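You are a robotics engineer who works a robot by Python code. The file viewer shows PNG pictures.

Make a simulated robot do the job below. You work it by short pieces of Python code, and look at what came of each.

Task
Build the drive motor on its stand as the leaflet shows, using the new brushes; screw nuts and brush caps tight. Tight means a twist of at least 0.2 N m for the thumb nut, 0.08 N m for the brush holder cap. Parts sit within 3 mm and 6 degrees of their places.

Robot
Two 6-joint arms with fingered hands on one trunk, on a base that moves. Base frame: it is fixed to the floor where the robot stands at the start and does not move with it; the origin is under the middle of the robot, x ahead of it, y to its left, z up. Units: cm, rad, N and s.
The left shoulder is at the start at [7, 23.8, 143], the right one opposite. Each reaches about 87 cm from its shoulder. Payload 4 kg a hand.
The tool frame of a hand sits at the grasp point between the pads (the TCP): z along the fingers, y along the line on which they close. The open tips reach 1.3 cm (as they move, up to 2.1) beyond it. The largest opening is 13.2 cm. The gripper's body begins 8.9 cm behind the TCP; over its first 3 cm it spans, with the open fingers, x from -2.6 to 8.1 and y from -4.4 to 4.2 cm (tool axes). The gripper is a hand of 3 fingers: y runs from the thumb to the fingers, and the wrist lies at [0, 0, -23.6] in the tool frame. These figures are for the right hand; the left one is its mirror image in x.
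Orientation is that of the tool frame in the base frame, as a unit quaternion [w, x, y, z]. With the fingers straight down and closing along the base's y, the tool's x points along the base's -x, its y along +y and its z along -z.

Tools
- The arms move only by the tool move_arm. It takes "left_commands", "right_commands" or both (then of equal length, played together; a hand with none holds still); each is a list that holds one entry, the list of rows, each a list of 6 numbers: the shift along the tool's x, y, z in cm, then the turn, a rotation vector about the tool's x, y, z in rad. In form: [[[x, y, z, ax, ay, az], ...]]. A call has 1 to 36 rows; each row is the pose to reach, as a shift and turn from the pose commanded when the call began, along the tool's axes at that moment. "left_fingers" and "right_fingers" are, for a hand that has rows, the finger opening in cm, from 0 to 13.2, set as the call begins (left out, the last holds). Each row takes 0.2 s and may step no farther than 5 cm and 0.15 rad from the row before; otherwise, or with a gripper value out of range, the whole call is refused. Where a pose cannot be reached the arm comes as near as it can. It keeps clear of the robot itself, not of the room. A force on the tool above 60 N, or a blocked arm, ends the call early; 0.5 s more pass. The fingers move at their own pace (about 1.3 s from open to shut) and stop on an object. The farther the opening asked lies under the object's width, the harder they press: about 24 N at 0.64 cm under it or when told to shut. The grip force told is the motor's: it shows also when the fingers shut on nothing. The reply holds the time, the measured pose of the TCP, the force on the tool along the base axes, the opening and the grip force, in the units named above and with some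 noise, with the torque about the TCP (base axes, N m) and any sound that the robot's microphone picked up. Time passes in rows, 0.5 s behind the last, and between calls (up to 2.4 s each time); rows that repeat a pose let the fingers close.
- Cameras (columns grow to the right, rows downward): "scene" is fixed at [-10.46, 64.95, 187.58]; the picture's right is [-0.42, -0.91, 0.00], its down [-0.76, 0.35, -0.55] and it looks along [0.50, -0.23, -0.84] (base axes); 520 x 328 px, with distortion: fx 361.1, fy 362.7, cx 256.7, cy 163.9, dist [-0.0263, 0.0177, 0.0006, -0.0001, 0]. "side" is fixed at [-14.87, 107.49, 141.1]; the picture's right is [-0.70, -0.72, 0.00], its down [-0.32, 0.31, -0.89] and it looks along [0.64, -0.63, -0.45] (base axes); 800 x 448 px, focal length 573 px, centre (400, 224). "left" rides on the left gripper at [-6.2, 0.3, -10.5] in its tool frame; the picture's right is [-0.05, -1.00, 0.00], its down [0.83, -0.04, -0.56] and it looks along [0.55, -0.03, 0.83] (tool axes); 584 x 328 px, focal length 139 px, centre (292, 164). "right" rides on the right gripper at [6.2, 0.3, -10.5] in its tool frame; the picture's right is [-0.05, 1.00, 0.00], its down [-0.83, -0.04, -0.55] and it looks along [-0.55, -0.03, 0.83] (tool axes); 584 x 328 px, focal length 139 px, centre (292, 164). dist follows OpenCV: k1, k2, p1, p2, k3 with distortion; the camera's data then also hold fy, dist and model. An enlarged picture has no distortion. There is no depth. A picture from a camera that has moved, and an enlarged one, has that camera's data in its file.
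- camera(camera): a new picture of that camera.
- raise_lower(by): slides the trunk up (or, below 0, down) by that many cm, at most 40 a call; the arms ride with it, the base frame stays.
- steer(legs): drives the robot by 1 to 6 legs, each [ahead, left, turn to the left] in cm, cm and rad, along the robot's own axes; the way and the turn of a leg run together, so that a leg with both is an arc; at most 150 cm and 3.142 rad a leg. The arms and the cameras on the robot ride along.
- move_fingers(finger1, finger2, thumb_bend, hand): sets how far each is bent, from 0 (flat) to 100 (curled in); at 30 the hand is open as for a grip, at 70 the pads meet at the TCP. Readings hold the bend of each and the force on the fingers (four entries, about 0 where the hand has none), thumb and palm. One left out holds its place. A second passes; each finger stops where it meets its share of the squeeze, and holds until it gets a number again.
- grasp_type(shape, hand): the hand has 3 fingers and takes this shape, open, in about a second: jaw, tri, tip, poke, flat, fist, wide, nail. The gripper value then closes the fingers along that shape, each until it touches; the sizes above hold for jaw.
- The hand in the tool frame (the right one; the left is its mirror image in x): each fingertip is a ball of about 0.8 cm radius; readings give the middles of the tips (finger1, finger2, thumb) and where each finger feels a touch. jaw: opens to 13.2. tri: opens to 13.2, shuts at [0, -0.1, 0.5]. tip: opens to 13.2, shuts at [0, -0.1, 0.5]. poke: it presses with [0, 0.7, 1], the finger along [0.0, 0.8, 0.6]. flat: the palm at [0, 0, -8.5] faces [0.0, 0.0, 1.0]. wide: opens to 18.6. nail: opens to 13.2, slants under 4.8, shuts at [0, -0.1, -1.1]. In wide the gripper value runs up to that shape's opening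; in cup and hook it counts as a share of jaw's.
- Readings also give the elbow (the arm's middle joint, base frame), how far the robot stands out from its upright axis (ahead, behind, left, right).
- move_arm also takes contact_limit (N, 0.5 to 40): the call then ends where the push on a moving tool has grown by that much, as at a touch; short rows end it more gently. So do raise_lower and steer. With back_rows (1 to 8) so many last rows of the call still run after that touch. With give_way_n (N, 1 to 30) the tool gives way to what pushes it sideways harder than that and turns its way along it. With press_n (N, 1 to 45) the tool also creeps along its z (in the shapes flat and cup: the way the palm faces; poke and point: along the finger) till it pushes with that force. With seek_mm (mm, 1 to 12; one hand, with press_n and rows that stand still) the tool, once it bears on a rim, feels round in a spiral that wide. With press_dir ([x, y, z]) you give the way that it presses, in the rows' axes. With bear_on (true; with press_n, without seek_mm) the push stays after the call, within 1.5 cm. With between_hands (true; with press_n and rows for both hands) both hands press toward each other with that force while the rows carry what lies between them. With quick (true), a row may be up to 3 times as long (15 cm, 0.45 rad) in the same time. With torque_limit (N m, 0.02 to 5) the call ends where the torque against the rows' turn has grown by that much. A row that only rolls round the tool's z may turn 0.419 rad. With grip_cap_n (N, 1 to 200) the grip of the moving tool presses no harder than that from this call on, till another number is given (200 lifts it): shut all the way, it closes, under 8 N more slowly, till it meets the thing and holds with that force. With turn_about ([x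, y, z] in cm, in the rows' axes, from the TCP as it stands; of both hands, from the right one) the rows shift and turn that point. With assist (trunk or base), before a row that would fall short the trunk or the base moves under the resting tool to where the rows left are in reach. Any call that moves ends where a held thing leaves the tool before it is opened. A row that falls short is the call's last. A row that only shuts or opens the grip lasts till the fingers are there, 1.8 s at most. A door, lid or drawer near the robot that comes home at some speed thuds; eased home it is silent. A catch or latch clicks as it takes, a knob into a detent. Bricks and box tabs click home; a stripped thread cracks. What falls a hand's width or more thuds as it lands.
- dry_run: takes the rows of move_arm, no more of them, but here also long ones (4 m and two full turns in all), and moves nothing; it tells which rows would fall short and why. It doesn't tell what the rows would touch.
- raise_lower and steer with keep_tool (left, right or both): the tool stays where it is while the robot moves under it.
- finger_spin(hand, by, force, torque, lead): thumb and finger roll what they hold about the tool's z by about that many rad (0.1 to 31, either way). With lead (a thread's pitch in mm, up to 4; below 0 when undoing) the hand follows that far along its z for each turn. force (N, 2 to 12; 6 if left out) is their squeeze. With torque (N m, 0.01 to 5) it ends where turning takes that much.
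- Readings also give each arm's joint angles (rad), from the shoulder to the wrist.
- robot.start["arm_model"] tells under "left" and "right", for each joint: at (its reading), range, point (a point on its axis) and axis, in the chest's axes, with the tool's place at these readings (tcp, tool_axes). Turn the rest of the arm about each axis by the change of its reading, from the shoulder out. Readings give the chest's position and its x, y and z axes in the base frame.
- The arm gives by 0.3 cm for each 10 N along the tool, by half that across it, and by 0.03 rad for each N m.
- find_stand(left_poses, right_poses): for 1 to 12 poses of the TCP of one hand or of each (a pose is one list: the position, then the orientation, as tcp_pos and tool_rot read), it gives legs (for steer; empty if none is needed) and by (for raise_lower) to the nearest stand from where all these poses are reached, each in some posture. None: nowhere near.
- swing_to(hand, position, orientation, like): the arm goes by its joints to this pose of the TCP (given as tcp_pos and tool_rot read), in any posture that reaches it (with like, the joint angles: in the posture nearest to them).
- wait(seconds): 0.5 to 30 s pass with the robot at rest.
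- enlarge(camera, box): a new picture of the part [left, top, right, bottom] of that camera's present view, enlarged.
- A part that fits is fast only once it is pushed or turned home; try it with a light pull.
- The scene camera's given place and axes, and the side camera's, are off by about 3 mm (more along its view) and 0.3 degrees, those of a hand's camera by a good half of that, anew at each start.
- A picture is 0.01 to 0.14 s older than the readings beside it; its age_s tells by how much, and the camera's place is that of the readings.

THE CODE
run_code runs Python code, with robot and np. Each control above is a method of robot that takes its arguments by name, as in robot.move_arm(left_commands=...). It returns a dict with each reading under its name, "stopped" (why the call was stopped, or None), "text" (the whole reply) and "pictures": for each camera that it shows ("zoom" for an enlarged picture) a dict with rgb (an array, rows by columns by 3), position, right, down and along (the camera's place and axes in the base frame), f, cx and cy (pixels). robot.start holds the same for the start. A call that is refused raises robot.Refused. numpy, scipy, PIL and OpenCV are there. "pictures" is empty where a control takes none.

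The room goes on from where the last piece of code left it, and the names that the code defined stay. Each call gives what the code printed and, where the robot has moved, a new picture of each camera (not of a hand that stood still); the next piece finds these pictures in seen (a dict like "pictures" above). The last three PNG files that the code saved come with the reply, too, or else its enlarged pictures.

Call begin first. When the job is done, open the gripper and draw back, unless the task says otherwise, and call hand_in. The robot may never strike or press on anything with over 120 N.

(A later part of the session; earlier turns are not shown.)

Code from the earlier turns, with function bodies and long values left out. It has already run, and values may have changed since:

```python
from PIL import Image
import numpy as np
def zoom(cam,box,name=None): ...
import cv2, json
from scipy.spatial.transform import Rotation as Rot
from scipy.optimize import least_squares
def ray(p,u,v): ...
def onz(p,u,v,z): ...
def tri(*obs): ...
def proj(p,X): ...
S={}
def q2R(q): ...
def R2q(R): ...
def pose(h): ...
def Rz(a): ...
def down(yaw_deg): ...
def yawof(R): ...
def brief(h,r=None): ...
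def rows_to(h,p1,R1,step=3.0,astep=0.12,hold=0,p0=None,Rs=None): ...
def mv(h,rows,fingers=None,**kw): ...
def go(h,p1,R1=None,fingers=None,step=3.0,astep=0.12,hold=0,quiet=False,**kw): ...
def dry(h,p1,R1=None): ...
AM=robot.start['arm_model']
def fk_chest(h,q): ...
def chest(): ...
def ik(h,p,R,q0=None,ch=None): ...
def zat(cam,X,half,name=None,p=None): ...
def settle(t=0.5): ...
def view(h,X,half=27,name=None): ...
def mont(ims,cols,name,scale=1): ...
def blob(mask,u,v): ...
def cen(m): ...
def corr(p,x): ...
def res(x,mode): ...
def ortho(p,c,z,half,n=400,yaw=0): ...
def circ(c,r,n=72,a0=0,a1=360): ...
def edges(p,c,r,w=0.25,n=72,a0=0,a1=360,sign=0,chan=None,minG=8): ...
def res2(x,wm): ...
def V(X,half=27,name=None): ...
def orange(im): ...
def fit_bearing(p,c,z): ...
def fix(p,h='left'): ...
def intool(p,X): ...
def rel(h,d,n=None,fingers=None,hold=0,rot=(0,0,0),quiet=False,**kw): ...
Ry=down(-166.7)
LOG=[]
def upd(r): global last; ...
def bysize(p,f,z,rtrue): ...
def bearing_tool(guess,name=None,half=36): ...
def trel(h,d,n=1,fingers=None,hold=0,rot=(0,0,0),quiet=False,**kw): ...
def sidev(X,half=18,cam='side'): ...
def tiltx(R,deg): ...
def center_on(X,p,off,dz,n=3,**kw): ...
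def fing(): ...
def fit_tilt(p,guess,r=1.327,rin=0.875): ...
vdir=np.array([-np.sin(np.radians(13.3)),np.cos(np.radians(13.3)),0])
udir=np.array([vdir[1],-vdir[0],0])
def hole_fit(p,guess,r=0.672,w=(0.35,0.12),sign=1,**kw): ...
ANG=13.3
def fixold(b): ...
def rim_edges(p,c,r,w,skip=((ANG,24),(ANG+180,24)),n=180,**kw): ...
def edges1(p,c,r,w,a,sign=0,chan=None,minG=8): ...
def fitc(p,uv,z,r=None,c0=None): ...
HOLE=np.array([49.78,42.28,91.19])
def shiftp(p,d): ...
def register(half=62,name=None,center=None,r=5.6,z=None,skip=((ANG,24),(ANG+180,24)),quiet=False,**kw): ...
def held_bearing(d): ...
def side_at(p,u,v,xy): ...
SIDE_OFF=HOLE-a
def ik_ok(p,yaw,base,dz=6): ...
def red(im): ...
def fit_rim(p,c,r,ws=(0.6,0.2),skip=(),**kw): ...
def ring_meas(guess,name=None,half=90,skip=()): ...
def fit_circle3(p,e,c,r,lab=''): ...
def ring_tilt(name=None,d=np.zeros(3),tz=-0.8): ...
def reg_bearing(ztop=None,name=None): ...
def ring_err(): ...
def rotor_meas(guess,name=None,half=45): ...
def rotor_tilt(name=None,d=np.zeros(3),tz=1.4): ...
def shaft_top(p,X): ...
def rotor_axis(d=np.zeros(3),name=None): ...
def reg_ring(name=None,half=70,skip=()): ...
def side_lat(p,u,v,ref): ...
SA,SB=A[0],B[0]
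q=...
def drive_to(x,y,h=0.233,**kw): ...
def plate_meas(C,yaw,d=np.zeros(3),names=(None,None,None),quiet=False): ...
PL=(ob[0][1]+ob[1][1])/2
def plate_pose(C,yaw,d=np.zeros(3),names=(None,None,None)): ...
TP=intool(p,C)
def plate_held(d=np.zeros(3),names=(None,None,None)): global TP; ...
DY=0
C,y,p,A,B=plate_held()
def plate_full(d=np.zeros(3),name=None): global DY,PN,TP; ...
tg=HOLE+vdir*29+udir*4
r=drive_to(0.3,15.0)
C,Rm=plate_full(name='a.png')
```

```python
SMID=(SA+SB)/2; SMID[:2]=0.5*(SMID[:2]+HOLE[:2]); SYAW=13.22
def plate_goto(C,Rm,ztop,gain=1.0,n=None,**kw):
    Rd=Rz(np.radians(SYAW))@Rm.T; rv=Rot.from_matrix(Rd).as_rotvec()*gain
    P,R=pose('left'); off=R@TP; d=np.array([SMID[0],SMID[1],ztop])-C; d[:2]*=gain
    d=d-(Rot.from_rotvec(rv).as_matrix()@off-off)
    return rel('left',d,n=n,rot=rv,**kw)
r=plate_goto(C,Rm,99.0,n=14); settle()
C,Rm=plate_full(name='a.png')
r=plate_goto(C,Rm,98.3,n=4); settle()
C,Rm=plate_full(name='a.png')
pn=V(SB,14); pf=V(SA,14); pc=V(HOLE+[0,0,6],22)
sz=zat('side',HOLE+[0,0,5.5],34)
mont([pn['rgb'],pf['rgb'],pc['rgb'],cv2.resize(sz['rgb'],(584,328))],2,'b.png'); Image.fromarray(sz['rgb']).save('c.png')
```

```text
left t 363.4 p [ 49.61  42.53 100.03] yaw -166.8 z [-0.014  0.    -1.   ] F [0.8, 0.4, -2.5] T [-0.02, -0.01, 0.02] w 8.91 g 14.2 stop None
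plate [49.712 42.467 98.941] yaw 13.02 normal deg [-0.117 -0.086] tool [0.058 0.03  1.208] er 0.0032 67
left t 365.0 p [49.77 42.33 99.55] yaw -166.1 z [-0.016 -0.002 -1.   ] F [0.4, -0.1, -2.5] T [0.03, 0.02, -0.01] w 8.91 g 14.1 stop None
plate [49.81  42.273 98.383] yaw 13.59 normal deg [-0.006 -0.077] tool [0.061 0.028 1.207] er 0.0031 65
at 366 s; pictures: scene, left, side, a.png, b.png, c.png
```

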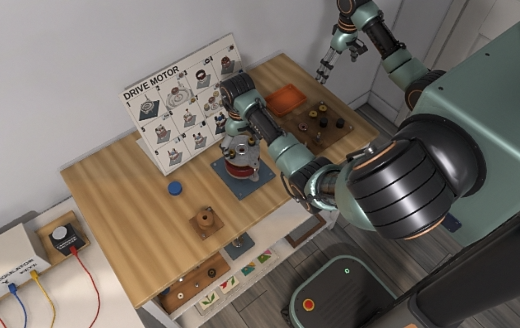

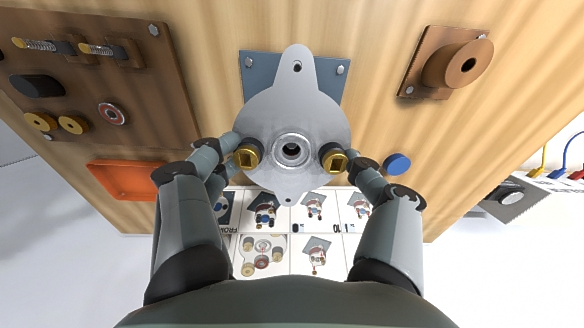

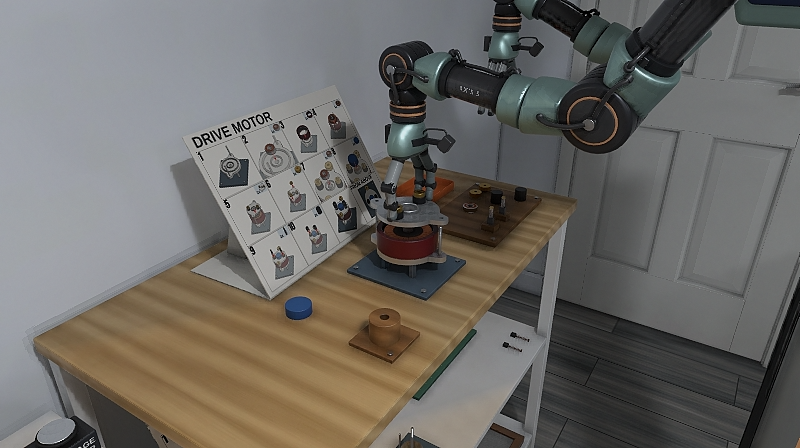

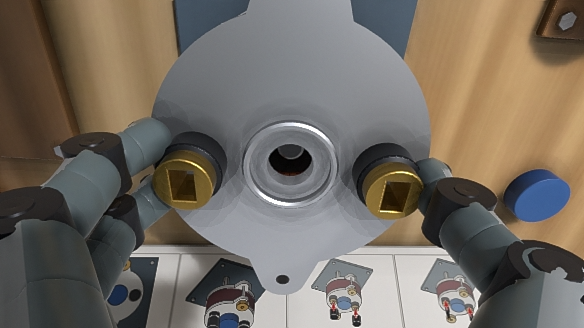

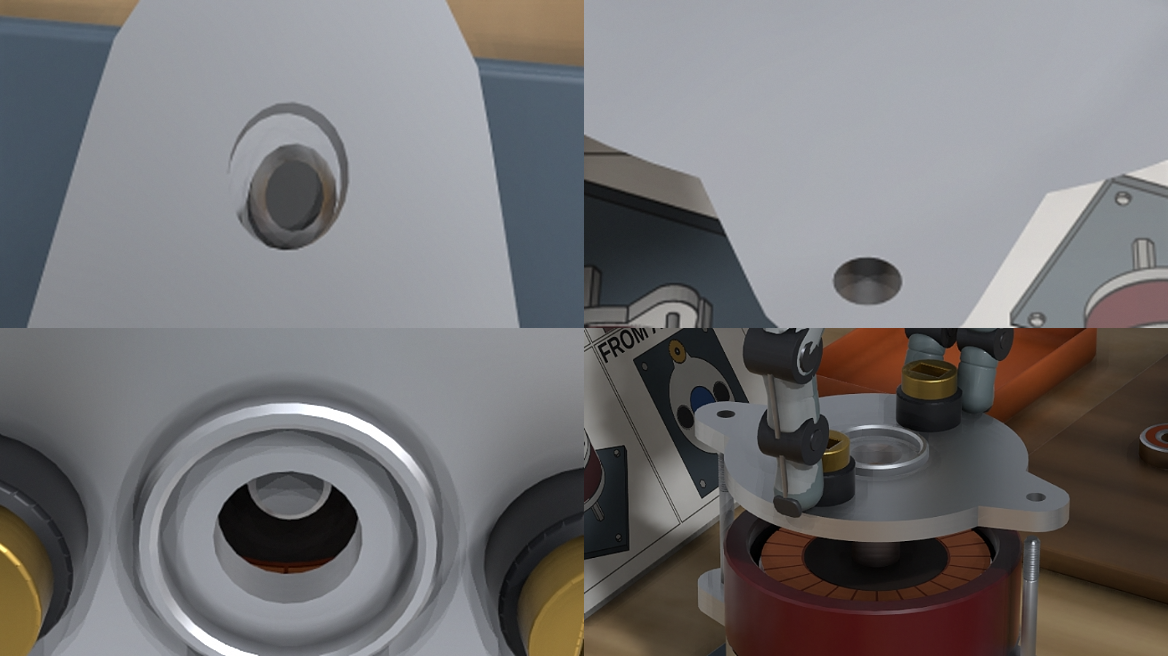

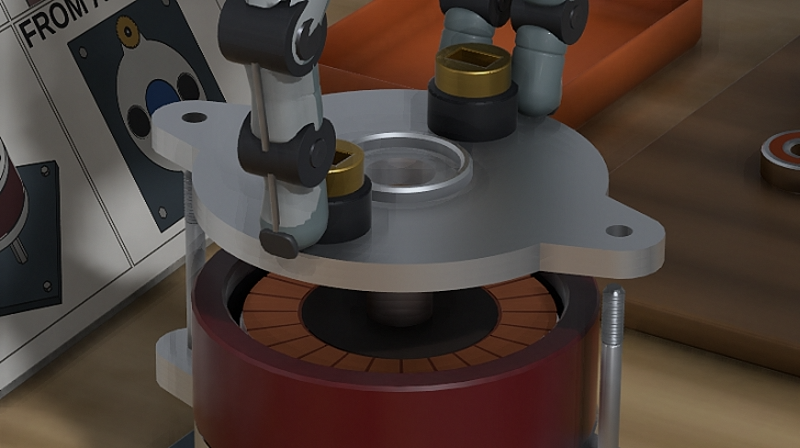

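```python
st=onz(pn,294,195,96.82); ho=onz(pn,288.5,176,C[2]); print('stud',st,'vs SB',st-SB,'hole',ho,'hole-stud',ho-st, 'model hole',C-6.685*Rm[:,0])
sh=onz(pc,290,156,96.63); print('shaft',sh-HOLE,'v',(sh-C)@vdir)
fh=onz(pf,867.5-584,281,C[2]); print('far hole',fh,'vs SA',fh-SA-(st-SB))
print('side near',side_lat(sz,619,231,SB),side_lat(sz,613,288,SB),'far',side_lat(sz,194,117,SA),side_lat(sz,189.5,215,SA))
```

```text
stud [43.301 40.786 96.82 ] vs SB [0.08  0.03  0.008] hole [43.289 40.689 98.383] hole-stud [-0.013 -0.097  1.563] model hole [43.312 40.702 98.38 ]
shaft [0.045 0.02  5.44 ] v 0.023259136723756176
far hole [56.309 43.845 98.383] vs SA [-0.005  0.002  1.553]
side near (-0.0014676057340764076, np.float64(98.38465852879025), array([-0.754, -0.657])) (-0.1046980187321661, np.float64(96.72321272582248), array([-0.754, -0.657])) far (-0.010777758926055328, np.float64(98.40551167590995), array([-0.667, -0.745])) (-0.19081199105588123, np.float64(95.40294614796241), array([-0.667, -0.745]))
at 366 s; pictures: none, as the robot has not moved
```

```python
r=rel('left',[0.005,0.05,-0.45],n=3,rot=[0,0,np.radians(-0.3)]); settle()
pn=V(SB,14,'a.png'); print('yaw now',yawof(pn['R'])+180+DY)
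r=rel('left',[0,0,-1.0],n=10,contact_limit=3); settle(); print(S['left_mean force'],S['left_wrist_torque'])
pn=V(SB,14,'b.png'); sz=zat('side',HOLE+[0,0,5.5],34,'c.png'); print(pn['tcp']+pn['R']@TP)
```

```text
left t 366.4 p [49.81 42.39 98.95] yaw -166.8 z [-0.014 -0.002 -1.   ] F [-0.4, 0.2, -3.0] T [-0.01, 0.02, 0.0] w 8.92 g 14.1 stop None
yaw now 13.05025945955137
left t 369.1 p [49.71 42.21 98.08] yaw -166.8 z [-0.014 -0.002 -1.   ] F [-0.2, -0.3, -2.9] T [0.02, 0.03, 0.02] w 9.0 g 13.9 stop None
[0.0, -0.2, -3.18] [-0.01, 0.02, -0.01]
[49.785 42.199 96.859]
at 370 s; pictures: scene, left, side, a.png, b.png, c.png
```

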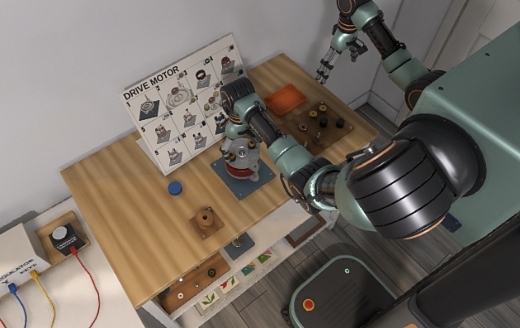

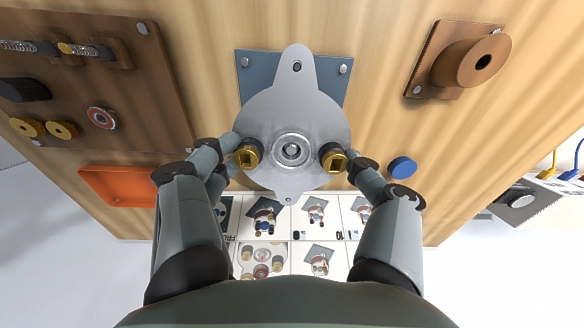

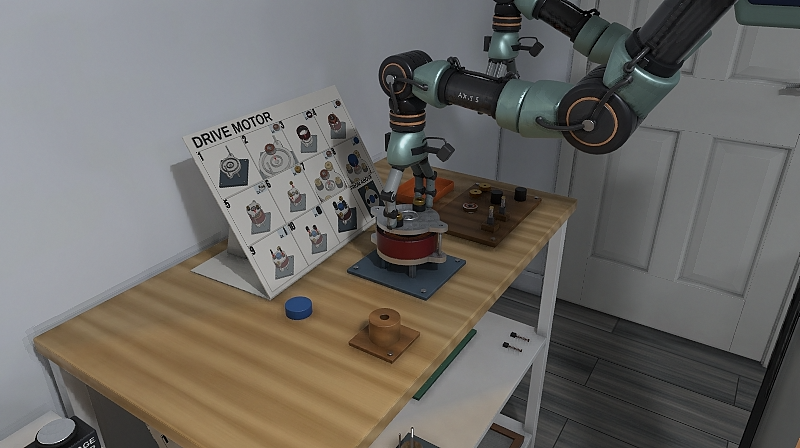

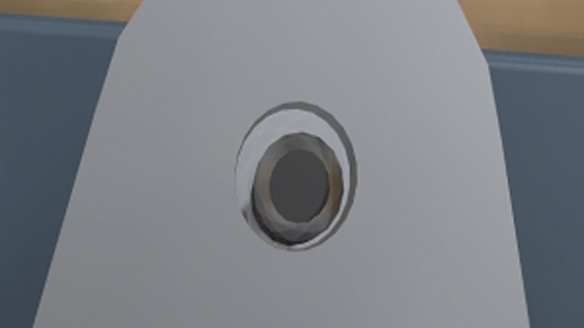

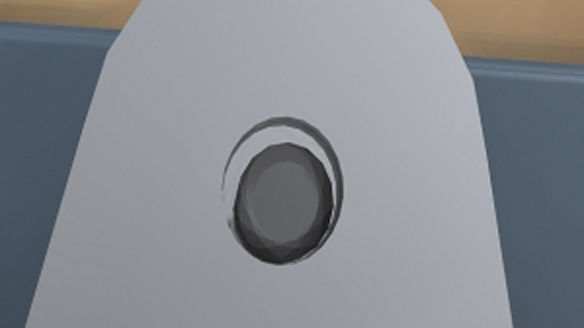

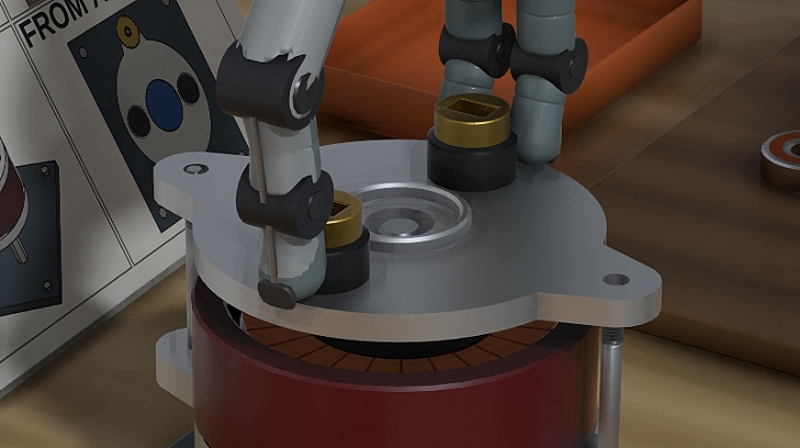

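```python
r=rel('left',[0.0,0.03,-1.8],n=14,contact_limit=5); settle(); print(S['left_mean force'],S['left_wrist_torque'])
pn=V(SB,14); print(pn['tcp']+pn['R']@TP)
r=trel('left',[0,0,0],1,hold=6,press_n=7); print(S['left_mean force'],S['left_wrist_torque'])
pn=V(SB,14); print(pn['tcp']+pn['R']@TP)
sz=zat('side',HOLE+[0,0,4.5],34,'c.png')
```

```text
left t 372.3 p [49.72 42.37 96.88] yaw -166.8 z [-0.014 -0.002 -1.   ] F [0.2, 0.7, -2.0] T [-0.02, -0.03, -0.03] w 8.78 g 14.2 stop stopped in row 11 (left hand): the force on the tool changed by as much as was asked; the commanded pose now lies on the row's line, as far along as the tool got
[-0.31, 1.14, -2.35] [0.01, -0.01, -0.05]
[49.802 42.336 95.704]
left t 374.4 p [49.76 42.3  96.77] yaw -166.9 z [-0.011 -0.007 -1.   ] F [-2.4, 1.2, 3.8] T [-0.3, -0.03, -0.09] w 8.73 g 13.8 stop None
[-1.05, 1.65, 3.72] [-0.3, -0.03, -0.09]
[49.781 42.229 95.607]
at 374 s; pictures: scene, left, side, c.png
```

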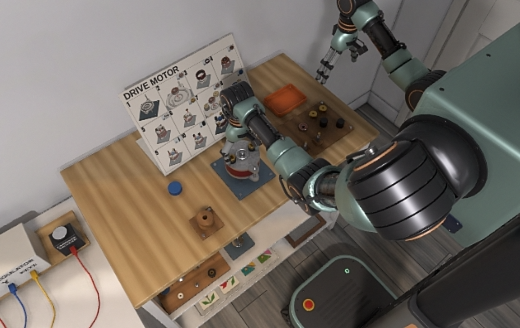

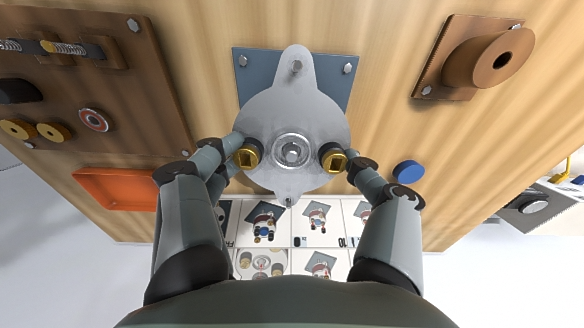

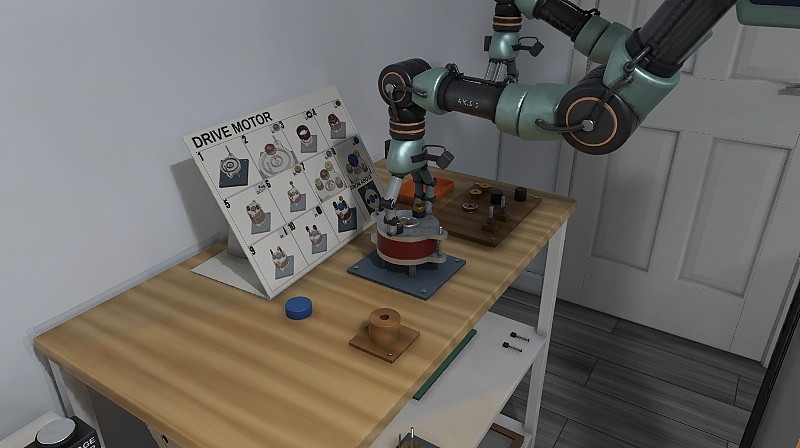

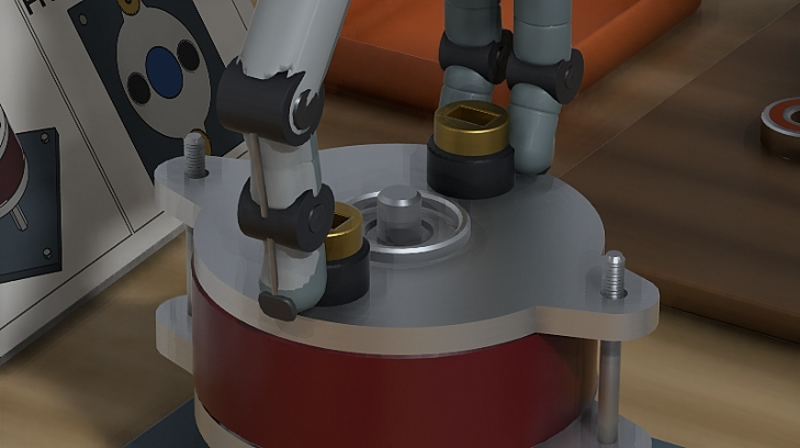

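```python
r=trel('left',[0,0,0],1,fingers=11.5,hold=4); fing()
r=rel('left',[0,0,4.5],n=5); go('left',[HOLE[0],HOLE[1],101.5],Ry,fingers=12); settle()
ZP=95.55
p=V(HOLE+[0,0,4.4],60,'a.png'); g=np.array([HOLE[0],HOLE[1],ZP])
skipP=((ANG,24),(ANG+180,24),(ANG+90,16),(ANG-90,16))
e=rim_edges(p,g,5.6,0.3,skipP,minG=20); x=fit_circle3(p,e,g,5.6,'top plate')
sz=zat('side',HOLE+[0,0,3.5],34,'c.png'); s2=zat('side',HOLE+[-4,4,2],22,'b.png')
```

```text
left t 377.5 p [49.71 42.32 96.82] yaw -166.8 z [-0.013 -0.012 -1.   ] F [0.4, 0.0, 0.2] T [-0.02, -0.02, -0.01] w 11.55 g 0.0 stop None
   tips [[-1.2, 6.5, 0.46], [1.16, 6.52, 0.53], [0.0, -6.59, 0.52]] ff [0.1, 0.1, 0.0, 0.0, 0.1, 0.0] w 11.55 g 0.0
left t 379.0 p [ 49.64  42.21 100.88] yaw -166.9 z [-0.02  -0.002 -1.   ] F [-0.4, 0.4, -0.6] T [0.02, -0.01, -0.03] w 11.55 g 0.0 stop None
left t 379.4 p [ 49.64  42.22 100.86] yaw -166.9 z [-0.02  -0.002 -1.   ] F [0.0, -0.5, 0.4] T [0.01, 0.0, 0.0] w 11.95 g 0.0 stop None
   top plate centre [49.872 42.246 95.56 ] tool [0.218 0.036 5.259] tilt deg [-0.134  0.295] er 0.0032
at 380 s; pictures: scene, left, side, a.png, c.png, b.png
```

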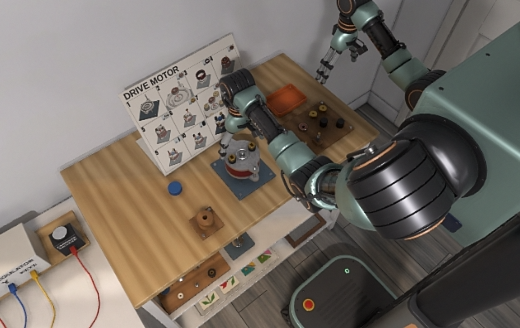

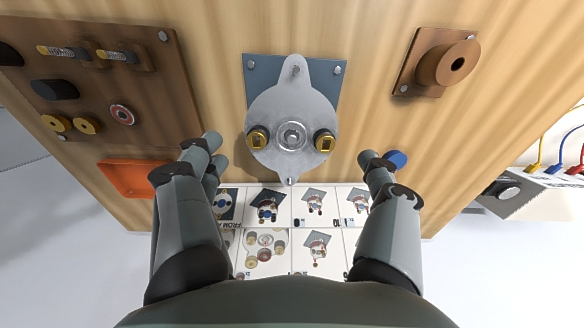

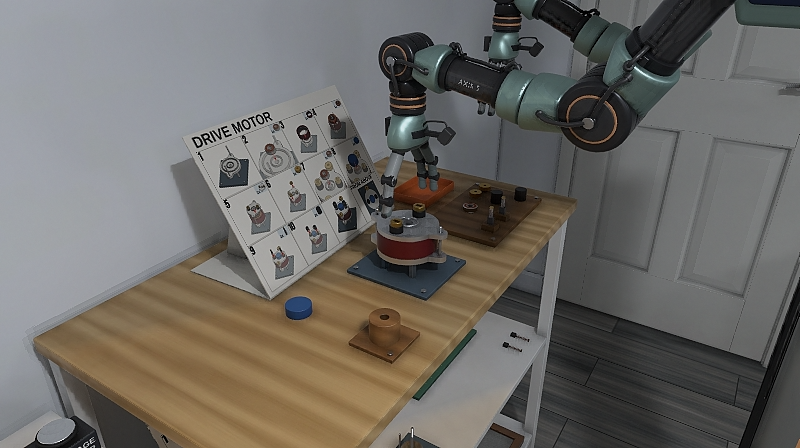

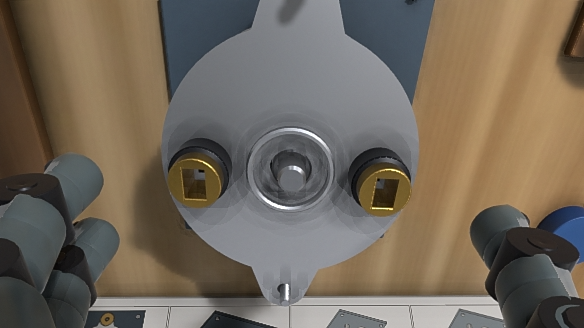

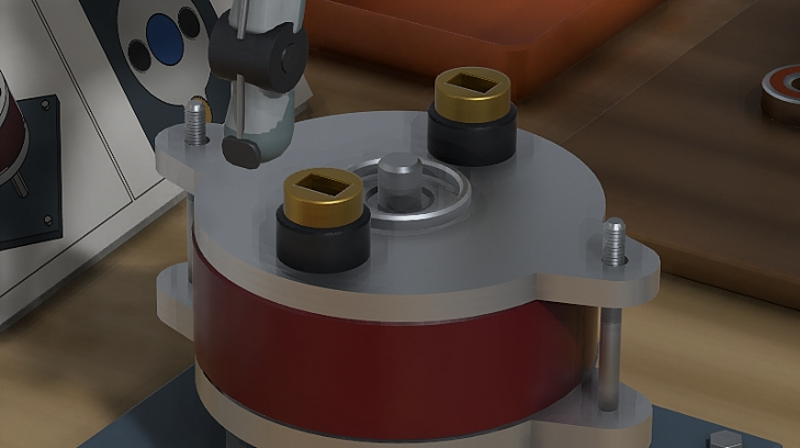

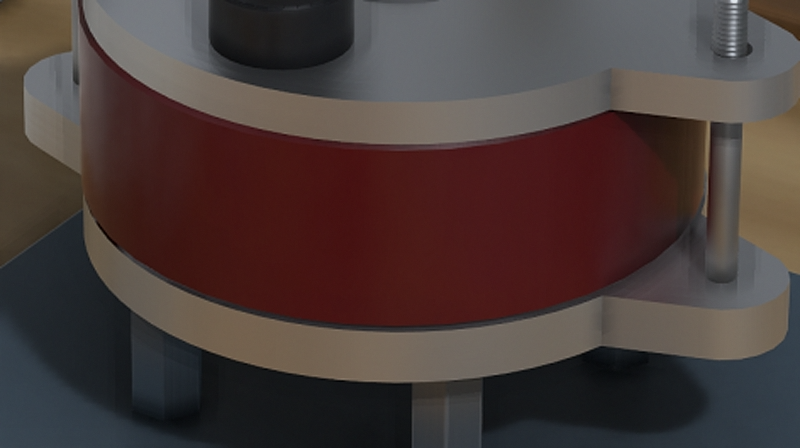

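```python
sd=robot.start['pictures']['side']; sc=robot.start['pictures']['scene']
for uv in[(560,292),(700,345),(770,370)]:
    X=onz(sd,*uv,0); print('door foot',X,'u,v',X@udir,X@vdir)
pts=[('nut2',[60.7,5.6,89.3]),('nut2up',[60.7,5.6,96]),('nut1',[59.9,10.2,89.3]),('cap2',[52.1,3.4,89.5]),('cap2up',[52.1,3.4,97]),('br1',[47.7,20.2,90]),('br1up',[47.7,20.2,101]),('far',[56.2,43.8,97]),('farup',[56.2,43.8,103]),('near',[43.2,40.8,97]),('nearup',[43.2,40.8,103]),('mid',[52,30,102])]
for bu,bv,dz in[(8,-18,6),(10,-18,6),(10,-15,6),(8,-15,4),(11,-20,6)]:
    b=bu*udir+bv*vdir
    print((bu,bv,dz),b[:2],[(n,None if (q:=ik_ok(p,-166.7,(b[0],b[1],0.233),dz)) is None else (round(float(q[1]),2),round(float(q[3]),2),round(float(q[5]),2))) for n,p in pts])
```

```text
door foot [ 89.055 -93.758   0.   ] u,v 65.09694393141805 -111.7303645023346
door foot [ 31.053 -99.933   0.   ] u,v 7.230617081544514 -104.39624881997791
door foot [   7.623 -103.354    0.   ] u,v -16.35834087241545 -102.33530168438543
(8, -18, 6) [ 11.926 -15.677] [('nut2', (-0.27, 0.93, -1.37)), ('nut2up', (-0.31, 1.21, -1.6)), ('nut1', (-0.18, 0.99, -1.4)), ('cap2', (-0.35, 1.37, -1.46)), ('cap2up', None), ('br1', (0.08, 1.51, -1.55)), ('br1up', (0.12, 1.83, -1.89)), ('far', (0.42, 0.67, -1.41)), ('farup', (0.47, 0.93, -1.62)), ('near', (0.66, 1.42, -1.54)), ('nearup', (0.77, 1.58, -1.65)), ('mid', (0.33, 1.54, -1.82))]
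(10, -18, 6) [ 13.873 -15.217] [('nut2', (-0.28, 1.05, -1.41)), ('nut2up', (-0.33, 1.31, -1.62)), ('nut1', (-0.19, 1.11, -1.43)), ('cap2', (-0.37, 1.45, -1.46)), ('cap2up', None), ('br1', (0.09, 1.58, -1.56)), ('br1up', (0.13, 1.9, -1.9)), ('far', (0.45, 0.85, -1.47)), ('farup', (0.5, 1.06, -1.66)), ('near', (0.71, 1.5, -1.51)), ('nearup', (0.84, 1.65, -1.6)), ('mid', (0.36, 1.63, -1.83))]
(10, -15, 6) [ 13.183 -12.297] [('nut2', (-0.34, 0.99, -1.38)), ('nut2up', (-0.39, 1.26, -1.59)), ('nut1', (-0.25, 1.07, -1.41)), ('cap2', None), ('cap2up', None), ('br1', (0.0, 1.58, -1.56)), ('br1up', (0.01, 1.91, -1.91)), ('far', (0.41, 0.95, -1.52)), ('farup', (0.46, 1.15, -1.69)), ('near', (0.65, 1.57, -1.56)), ('nearup', (0.77, 1.72, -1.66)), ('mid', (0.27, 1.66, -1.86))]
(8, -15, 4) [ 11.236 -12.757] [('nut2', (-0.33, 0.97, -1.42)), ('nut2up', (-0.38, 1.23, -1.63)), ('nut1', (-0.25, 1.04, -1.45)), ('cap2', None), ('cap2up', None), ('br1', (0.0, 1.58, -1.62)), ('br1up', (0.01, 1.88, -1.96)), ('far', (0.4, 0.89, -1.54)), ('farup', (0.44, 1.08, -1.72)), ('near', (0.64, 1.55, -1.62)), ('nearup', (0.75, 1.69, -1.73)), ('mid', (0.26, 1.62, -1.9))]
(11, -20, 6) [ 15.306 -16.933] [('nut2', (-0.25, 1.14, -1.43)), ('nut2up', (-0.3, 1.38, -1.64)), ('nut1', (-0.16, 1.18, -1.46)), ('cap2', (-0.34, 1.51, -1.48)), ('cap2up', None), ('br1', (0.15, 1.6, -1.55)), ('br1up', (0.22, 1.92, -1.88)), ('far', (0.49, 0.84, -1.46)), ('farup', (0.55, 1.06, -1.65)), ('near', (0.76, 1.48, -1.47)), ('nearup', (0.92, 1.63, -1.54)), ('mid', (0.43, 1.64, -1.81))]
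at 380 s; pictures: none, as the robot has not moved
```

```python
rel('left',[-2,0,1.5],n=2)
b=9*udir-20*vdir; r=drive_to(b[0],b[1]); brief('left'); brief('right')
N1=np.array([59.85,10.15,88.9]); N2=np.array([60.7,5.55,88.9])
nv=[]
for yaw,pos in[(-166.7,[59.5,8,95]),(-90,[59,8,95])]:
    go('left',pos,down(yaw),fingers=10,astep=0.14,step=2); settle(); nv.append((V(N1,20),V(N2,20),V([55,9,88.5],80)))
mont([x['rgb'] for v in nv for x in v[:2]],2,'a.png'); mont([v[2]['rgb'] for v in nv],1,'b.png',1.4)
sN=zat('side',(N1+N2)/2,15,'c.png')
```

```text
left t 380.2 p [ 49.64  42.23 100.85] yaw -166.9 z [-0.02  -0.002 -1.   ] F [0.3, -0.2, 0.4] T [-0.03, 0.01, 0.01] w 12.1 g 0.0 stop None
base [13.24, -16.74, 0.237] None
left t 383.0 p [ 62.69  10.73 100.8 ] yaw -166.7 z [-0.02 -0.   -1.  ] F [0.1, -0.1, 0.3] T [0.01, 0.04, -0.02] w 12.11 g 0.1 stop None
right t 383.0 p [ 72.01 -26.86 109.01] yaw 13.8 z [ 0.  0. -1.] F [-0.2, -0.6, -0.5] T [-0.02, 0.02, -0.01] w 13.19 g 0.0 stop None
left t 383.7 p [ 62.57  10.72 100.71] yaw -166.7 z [-0.02  -0.002 -1.   ] F [-0.9, 0.5, -0.1] T [-0.02, -0.02, 0.0] w 10.99 g 0.1 stop None
left t 384.8 p [ 62.55  10.72 100.71] yaw -166.2 z [-0.02  -0.002 -1.   ] F [-0.4, 0.3, 0.3] T [-0.01, 0.0, 0.01] w 9.89 g 0.0 stop None
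at 385 s; pictures: scene, right, left, side, a.png, b.png, c.png
```

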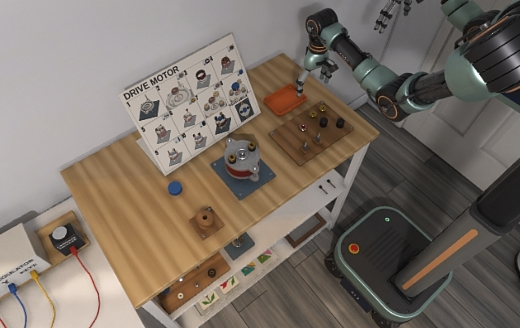

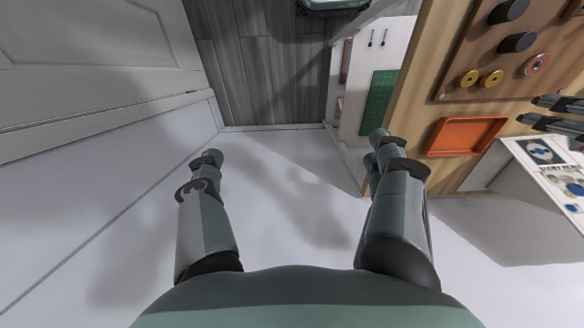

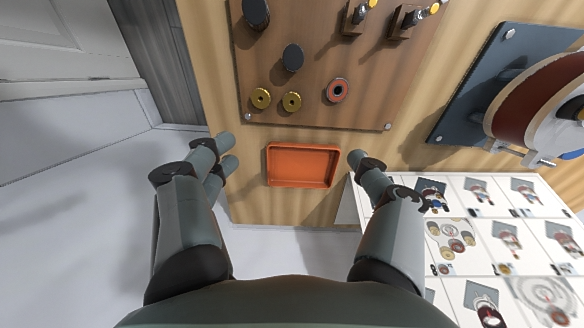

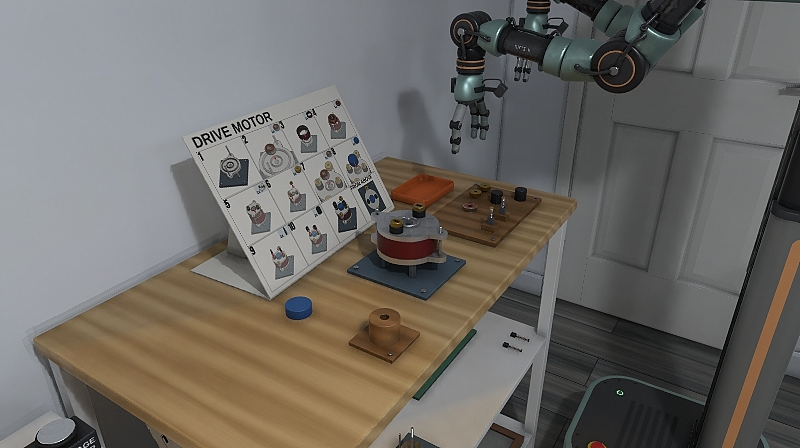

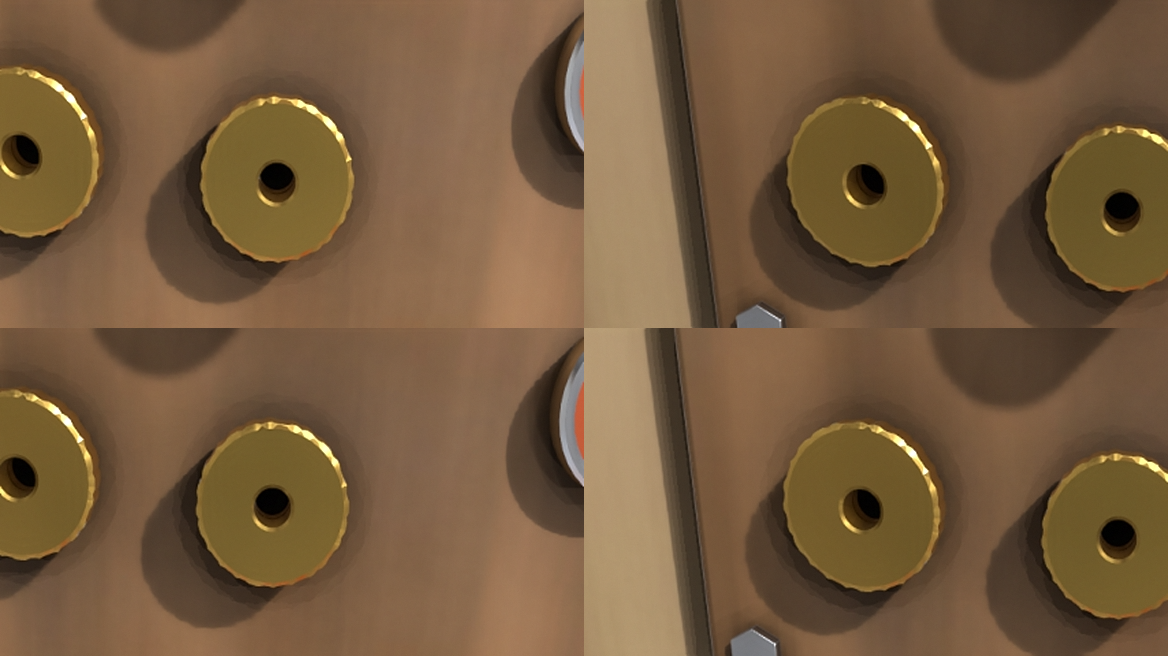

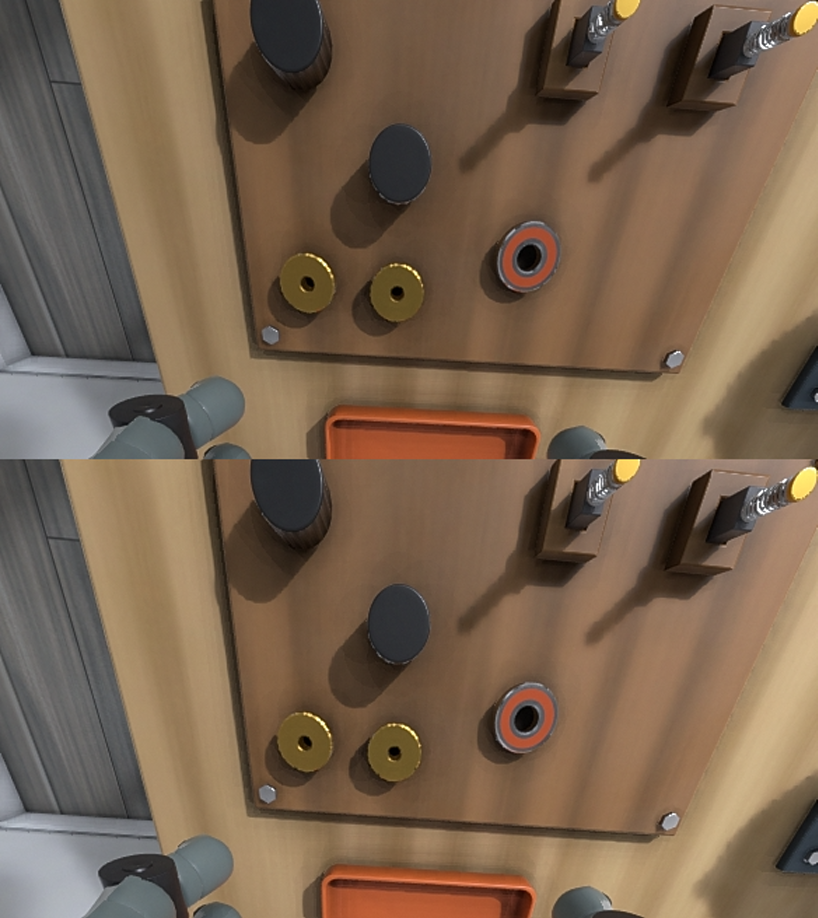

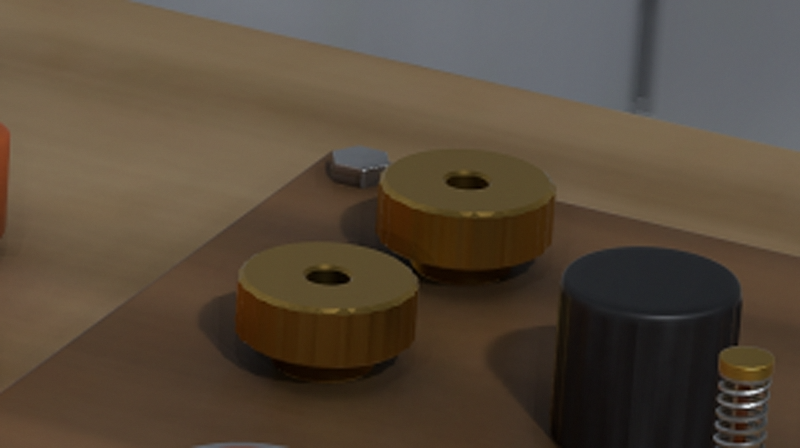

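```python
for t in LOG[-8:]:
    print([ln for ln in t.split('\n') if ln.startswith(('time_s','left_tcp_pos','left_joint','left hand','stopped','left joints')) or ':' not in ln or 'row' in ln])
dry('left',[59.5,8,95],Ry)
```

```text
['time_s: 379.4', 'left_tcp_pos: [49.64, 42.22, 100.86]', 'left_joint angles: [0.438, -0.208, 0.0, 1.309, -0.194, -1.768, -1.522]', "left hand out of reach, approached as far as the arm can: row 1 (row 1: the arm would meet the robot's body; short by 0.6 cm and 0.017 rad)", "left joints allow a turn about the tool's z of: [1.396, -4.363]"]
['time_s: 379.9', 'left_tcp_pos: [49.64, 42.23, 100.85]', 'left_joint angles: [0.438, -0.208, 0.0, 1.309, -0.194, -1.768, -1.522]']
['time_s: 380.2', 'left_tcp_pos: [49.64, 42.23, 100.85]', 'left_joint angles: [0.438, -0.208, 0.0, 1.309, -0.194, -1.768, -1.522]', "left hand out of reach, approached as far as the arm can: row 1 (row 1: the arm would meet the robot's body; short by 1.2 cm and 0.0 rad)", "left joints allow a turn about the tool's z of: [1.396, -4.363]"]
['time_s: 383.0', 'left_tcp_pos: [62.69, 10.73, 100.8]', 'left_joint angles: [0.438, -0.208, 0.0, 1.309, -0.194, -1.768, -1.522]']
['time_s: 383.7', 'left_tcp_pos: [62.57, 10.72, 100.71]', 'left_joint angles: [0.435, -0.209, 0.0, 1.307, -0.195, -1.765, -1.52]', "left hand out of reach, approached as far as the arm can: row 1 (row 1: the arm would meet the robot's body; short by 1.6 cm and 0.0 rad)", "left joints allow a turn about the tool's z of: [1.396, -4.538]"]
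['time_s: 384.4', 'left_tcp_pos: [62.57, 10.75, 100.72]', 'left_joint angles: [0.435, -0.209, 0.0, 1.309, -0.195, -1.765, -1.52]']
['time_s: 384.8', 'left_tcp_pos: [62.55, 10.72, 100.71]', 'left_joint angles: [0.435, -0.211, 0.0, 1.307, -0.195, -1.765, -1.511]', "left hand out of reach, approached as far as the arm can: row 1 (row 1: the arm would meet the robot's body; short by 0.7 cm and 0.122 rad)", "left joints allow a turn about the tool's z of: [1.396, -4.363]"]
['time_s: 385.3', 'left_tcp_pos: [62.56, 10.71, 100.72]', 'left_joint angles: [0.435, -0.211, 0.0, 1.307, -0.195, -1.765, -1.511]']
left hand would fall short: row 1, 2 (row 1: the arm would meet the robot's body; short by 3.5 cm and 0.017 rad; no clear posture reaches the last pose from here; it does with the base -7.1 cm ahead and -7.1 to the left; it does with the tool turned by [-0.14, -0.227, 0.0] rad about the base axes; with assist the robot looks for a place from which the rows are in reach)
left fingertips at the last pose, as now bent (base frame): [[59.6, 2.3, 94.3], [62.0, 2.8, 94.2], [58.1, 13.9, 94.4]]
at 385 s; pictures: scene, side
```

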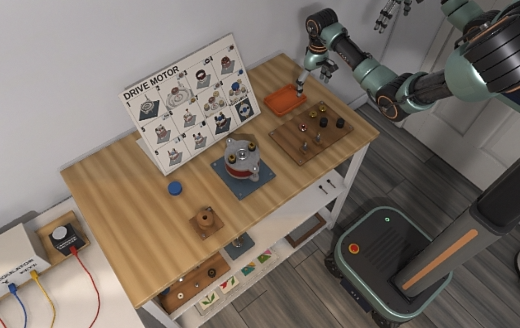

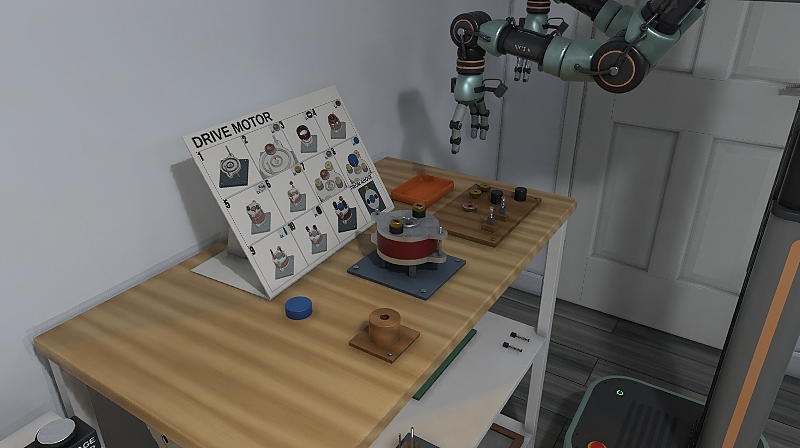

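```python
def upd(r):
    global last
    last=r; LOG.append(r.get('text'))
    for k,v in r.items():
        if k not in('pictures',): S[k]=v
    for ln in (r.get('text') or '').split('\n'):
        key=ln.split(':')[0]
        if ln.strip() and not ln.startswith('stopped in row') and 'joints allow' not in ln and not(key in robot.start or key.endswith(('mean force','_touch'))): print('   >>',ln)
    return r
AM['left']['range'][1][0]=-0.16
for bu,bv,hd,dz in[(9,-26,0.233,6),(11,-26,0.233,6),(11,-26,0.233,3),(11,-23,0.233,4),(10,-28,0.233,2),(12,-12,0.0,6),(11,-14,0.0,4),(8,-36,0.45,4),(11,-36,0.45,6)]:
    b=bu*udir+bv*vdir
    print((bu,bv,hd,dz),b[:2],[(n,None if (q:=ik_ok(p,-166.7,(b[0],b[1],hd),dz)) is None else (round(float(q[1]),2),round(float(q[3]),2),round(float(q[5]),2))) for n,p in pts])
```

```text
(9, -26, 0.233, 6) [ 14.74  -23.232] [('nut2', (-0.12, 1.1, -1.44)), ('nut2up', (-0.15, 1.35, -1.66)), ('nut1', (-0.03, 1.11, -1.44)), ('cap2', None), ('cap2up', None), ('br1', (0.3, 1.48, -1.51)), ('br1up', (0.42, 1.81, -1.81)), ('far', None), ('farup', (0.57, 0.62, -1.49)), ('near', (0.78, 1.22, -1.44)), ('nearup', (0.91, 1.38, -1.53)), ('mid', (0.54, 1.46, -1.73))]
(11, -26, 0.233, 6) [ 16.686 -22.772] [('nut2', (-0.13, 1.2, -1.47)), ('nut2up', (-0.16, 1.44, -1.68)), ('nut1', (-0.03, 1.21, -1.47)), ('cap2', None), ('cap2up', None), ('br1', (0.32, 1.55, -1.51)), ('br1up', (0.45, 1.88, -1.8)), ('far', (0.55, 0.45, -1.31)), ('farup', (0.61, 0.8, -1.55)), ('near', (0.83, 1.29, -1.41)), ('nearup', (0.99, 1.46, -1.47)), ('mid', (0.58, 1.54, -1.73))]
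(11, -26, 0.233, 3) [ 16.686 -22.772] [('nut2', (-0.14, 1.32, -1.57)), ('nut2up', None), ('nut1', (-0.03, 1.32, -1.58)), ('cap2', None), ('cap2up', None), ('br1', (0.35, 1.65, -1.59)), ('br1up', (0.5, 1.94, -1.87)), ('far', (0.58, 0.67, -1.45)), ('farup', (0.64, 0.9, -1.64)), ('near', (0.91, 1.38, -1.45)), ('nearup', (1.08, 1.52, -1.49)), ('mid', (0.62, 1.61, -1.79))]
(11, -23, 0.233, 4) [ 15.996 -19.853] [('nut2', None), ('nut2up', None), ('nut1', (-0.1, 1.28, -1.54)), ('cap2', None), ('cap2up', None), ('br1', (0.25, 1.65, -1.59)), ('br1up', (0.36, 1.95, -1.9)), ('far', (0.54, 0.79, -1.48)), ('farup', (0.6, 1.0, -1.66)), ('near', (0.85, 1.45, -1.46)), ('nearup', (1.02, 1.59, -1.51)), ('mid', (0.53, 1.64, -1.81))]
(10, -28, 0.233, 2) [ 16.173 -24.949] [('nut2', (-0.1, 1.32, -1.59)), ('nut2up', (-0.11, 1.52, -1.8)), ('nut1', (0.01, 1.31, -1.6)), ('cap2', (-0.13, 1.67, -1.66)), ('cap2up', None), ('br1', (0.41, 1.63, -1.6)), ('br1up', (0.57, 1.91, -1.86)), ('far', (0.58, 0.42, -1.37)), ('farup', (0.64, 0.75, -1.6)), ('near', (0.91, 1.3, -1.47)), ('nearup', (1.06, 1.44, -1.52)), ('mid', (0.65, 1.54, -1.79))]
(12, -12, 0.0, 6) [14.439 -8.918] [('nut2', None), ('nut2up', None), ('nut1', (-0.11, 1.39, -1.51)), ('cap2', None), ('cap2up', None), ('br1', (0.2, 1.8, -1.53)), ('br1up', (0.31, 2.13, -1.85)), ('far', (0.77, 1.35, -1.46)), ('farup', (0.91, 1.51, -1.54)), ('near', (1.22, 1.8, -1.01)), ('nearup', None), ('mid', (0.69, 1.93, -1.69))]
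(11, -14, 0.0, 4) [ 13.926 -11.094] [('nut2', None), ('nut2up', None), ('nut1', (-0.06, 1.45, -1.58)), ('cap2', None), ('cap2up', None), ('br1', (0.29, 1.84, -1.57)), ('br1up', (0.46, 2.15, -1.85)), ('far', (0.82, 1.32, -1.48)), ('farup', (0.96, 1.47, -1.56)), ('near', (1.57, 1.79, -0.72)), ('nearup', None), ('mid', (0.81, 1.92, -1.66))]
(8, -36, 0.45, 4) [ 16.067 -33.194] [('nut2', (-0.14, 0.79, -1.37)), ('nut2up', (-0.16, 1.09, -1.62)), ('nut1', (-0.06, 0.72, -1.35)), ('cap2', (-0.14, 1.33, -1.55)), ('cap2up', None), ('br1', (0.23, 1.14, -1.5)), ('br1up', (0.29, 1.48, -1.83)), ('far', None), ('farup', None), ('near', None), ('nearup', (0.57, 0.67, -1.55)), ('mid', (0.34, 0.92, -1.65))]
(11, -36, 0.45, 6) [ 18.987 -32.504] [('nut2', (-0.14, 0.92, -1.38)), ('nut2up', (-0.16, 1.2, -1.61)), ('nut1', (-0.05, 0.86, -1.36)), ('cap2', (-0.13, 1.38, -1.51)), ('cap2up', None), ('br1', (0.25, 1.2, -1.47)), ('br1up', (0.33, 1.55, -1.79)), ('far', None), ('farup', None), ('near', (0.55, 0.47, -1.32)), ('nearup', (0.61, 0.81, -1.55)), ('mid', (0.38, 1.05, -1.66))]
at 385 s; pictures: none, as the robot has not moved
```

```python
PICK=8*udir-29*vdir; PLACE=7*udir-1*vdir
r=drive_to(PICK[0],PICK[1]); brief('left')
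nv=[]
for yaw,pos in[(-166.7,[60,9,95]),(-90,[59,9,95])]:
    go('left',pos,down(yaw),fingers=10,astep=0.14,step=2); settle(); nv.append((V(N1,20),V(N2,20),V([55,9,88.5],80)))
def yellow(im): return (im[...,1]-im[...,2]-0.45*(im[...,0]-im[...,1]))/(im.sum(2)+30)*600
for k,N in enumerate((N1,N2)):
    ob=[]
    for v in nv:
        f,er,n=fit_rim(v[k],N,1.4,ws=(0.55,0.2),sign=-1,chan=yellow); print(f,er,n); ob.append((v[k],*proj(v[k],[f[0],f[1],N[2]])[0]))
    print(tri(*ob))
mont([x['rgb'] for v in nv for x in v[:2]],2,'a.png')
sNo=dict(sN); sNo['position']=sN['position']+SIDE_OFF
```

```text
base [14.62, -26.38, 0.234] None
left t 387.1 p [ 63.97   0.45 100.63] yaw -166.2 z [-0.019  0.004 -1.   ] F [1.0, -0.8, 0.8] T [0.06, 0.0, 0.0] w 9.94 g 0.2 stop None
left t 389.3 p [60.    9.48 94.94] yaw -166.9 z [-0.004 -0.    -1.   ] F [-0.1, -0.5, -0.3] T [0.01, 0.01, 0.03] w 9.94 g 0.1 stop None
left t 392.3 p [59.11  8.77 94.9 ] yaw -90.0 z [ 0.001 -0.004 -1.   ] F [0.3, -0.3, 0.1] T [0.01, -0.05, -0.02] w 9.94 g 0.1 stop None
[59.847  9.868  1.413] 0.023279531281305443 103
[59.972  9.82   1.392] 0.012399896612387717 101
(array([59.965,  9.922, 88.623]), [0.025, 0.025])
[60.817  5.363  1.382] 0.010886589850568784 101
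[60.849  5.323  1.392] 0.01058798227162927 116
(array([60.861,  5.345, 88.787]), [0.003, 0.003])
at 393 s; pictures: scene, right, left, side, a.png
```

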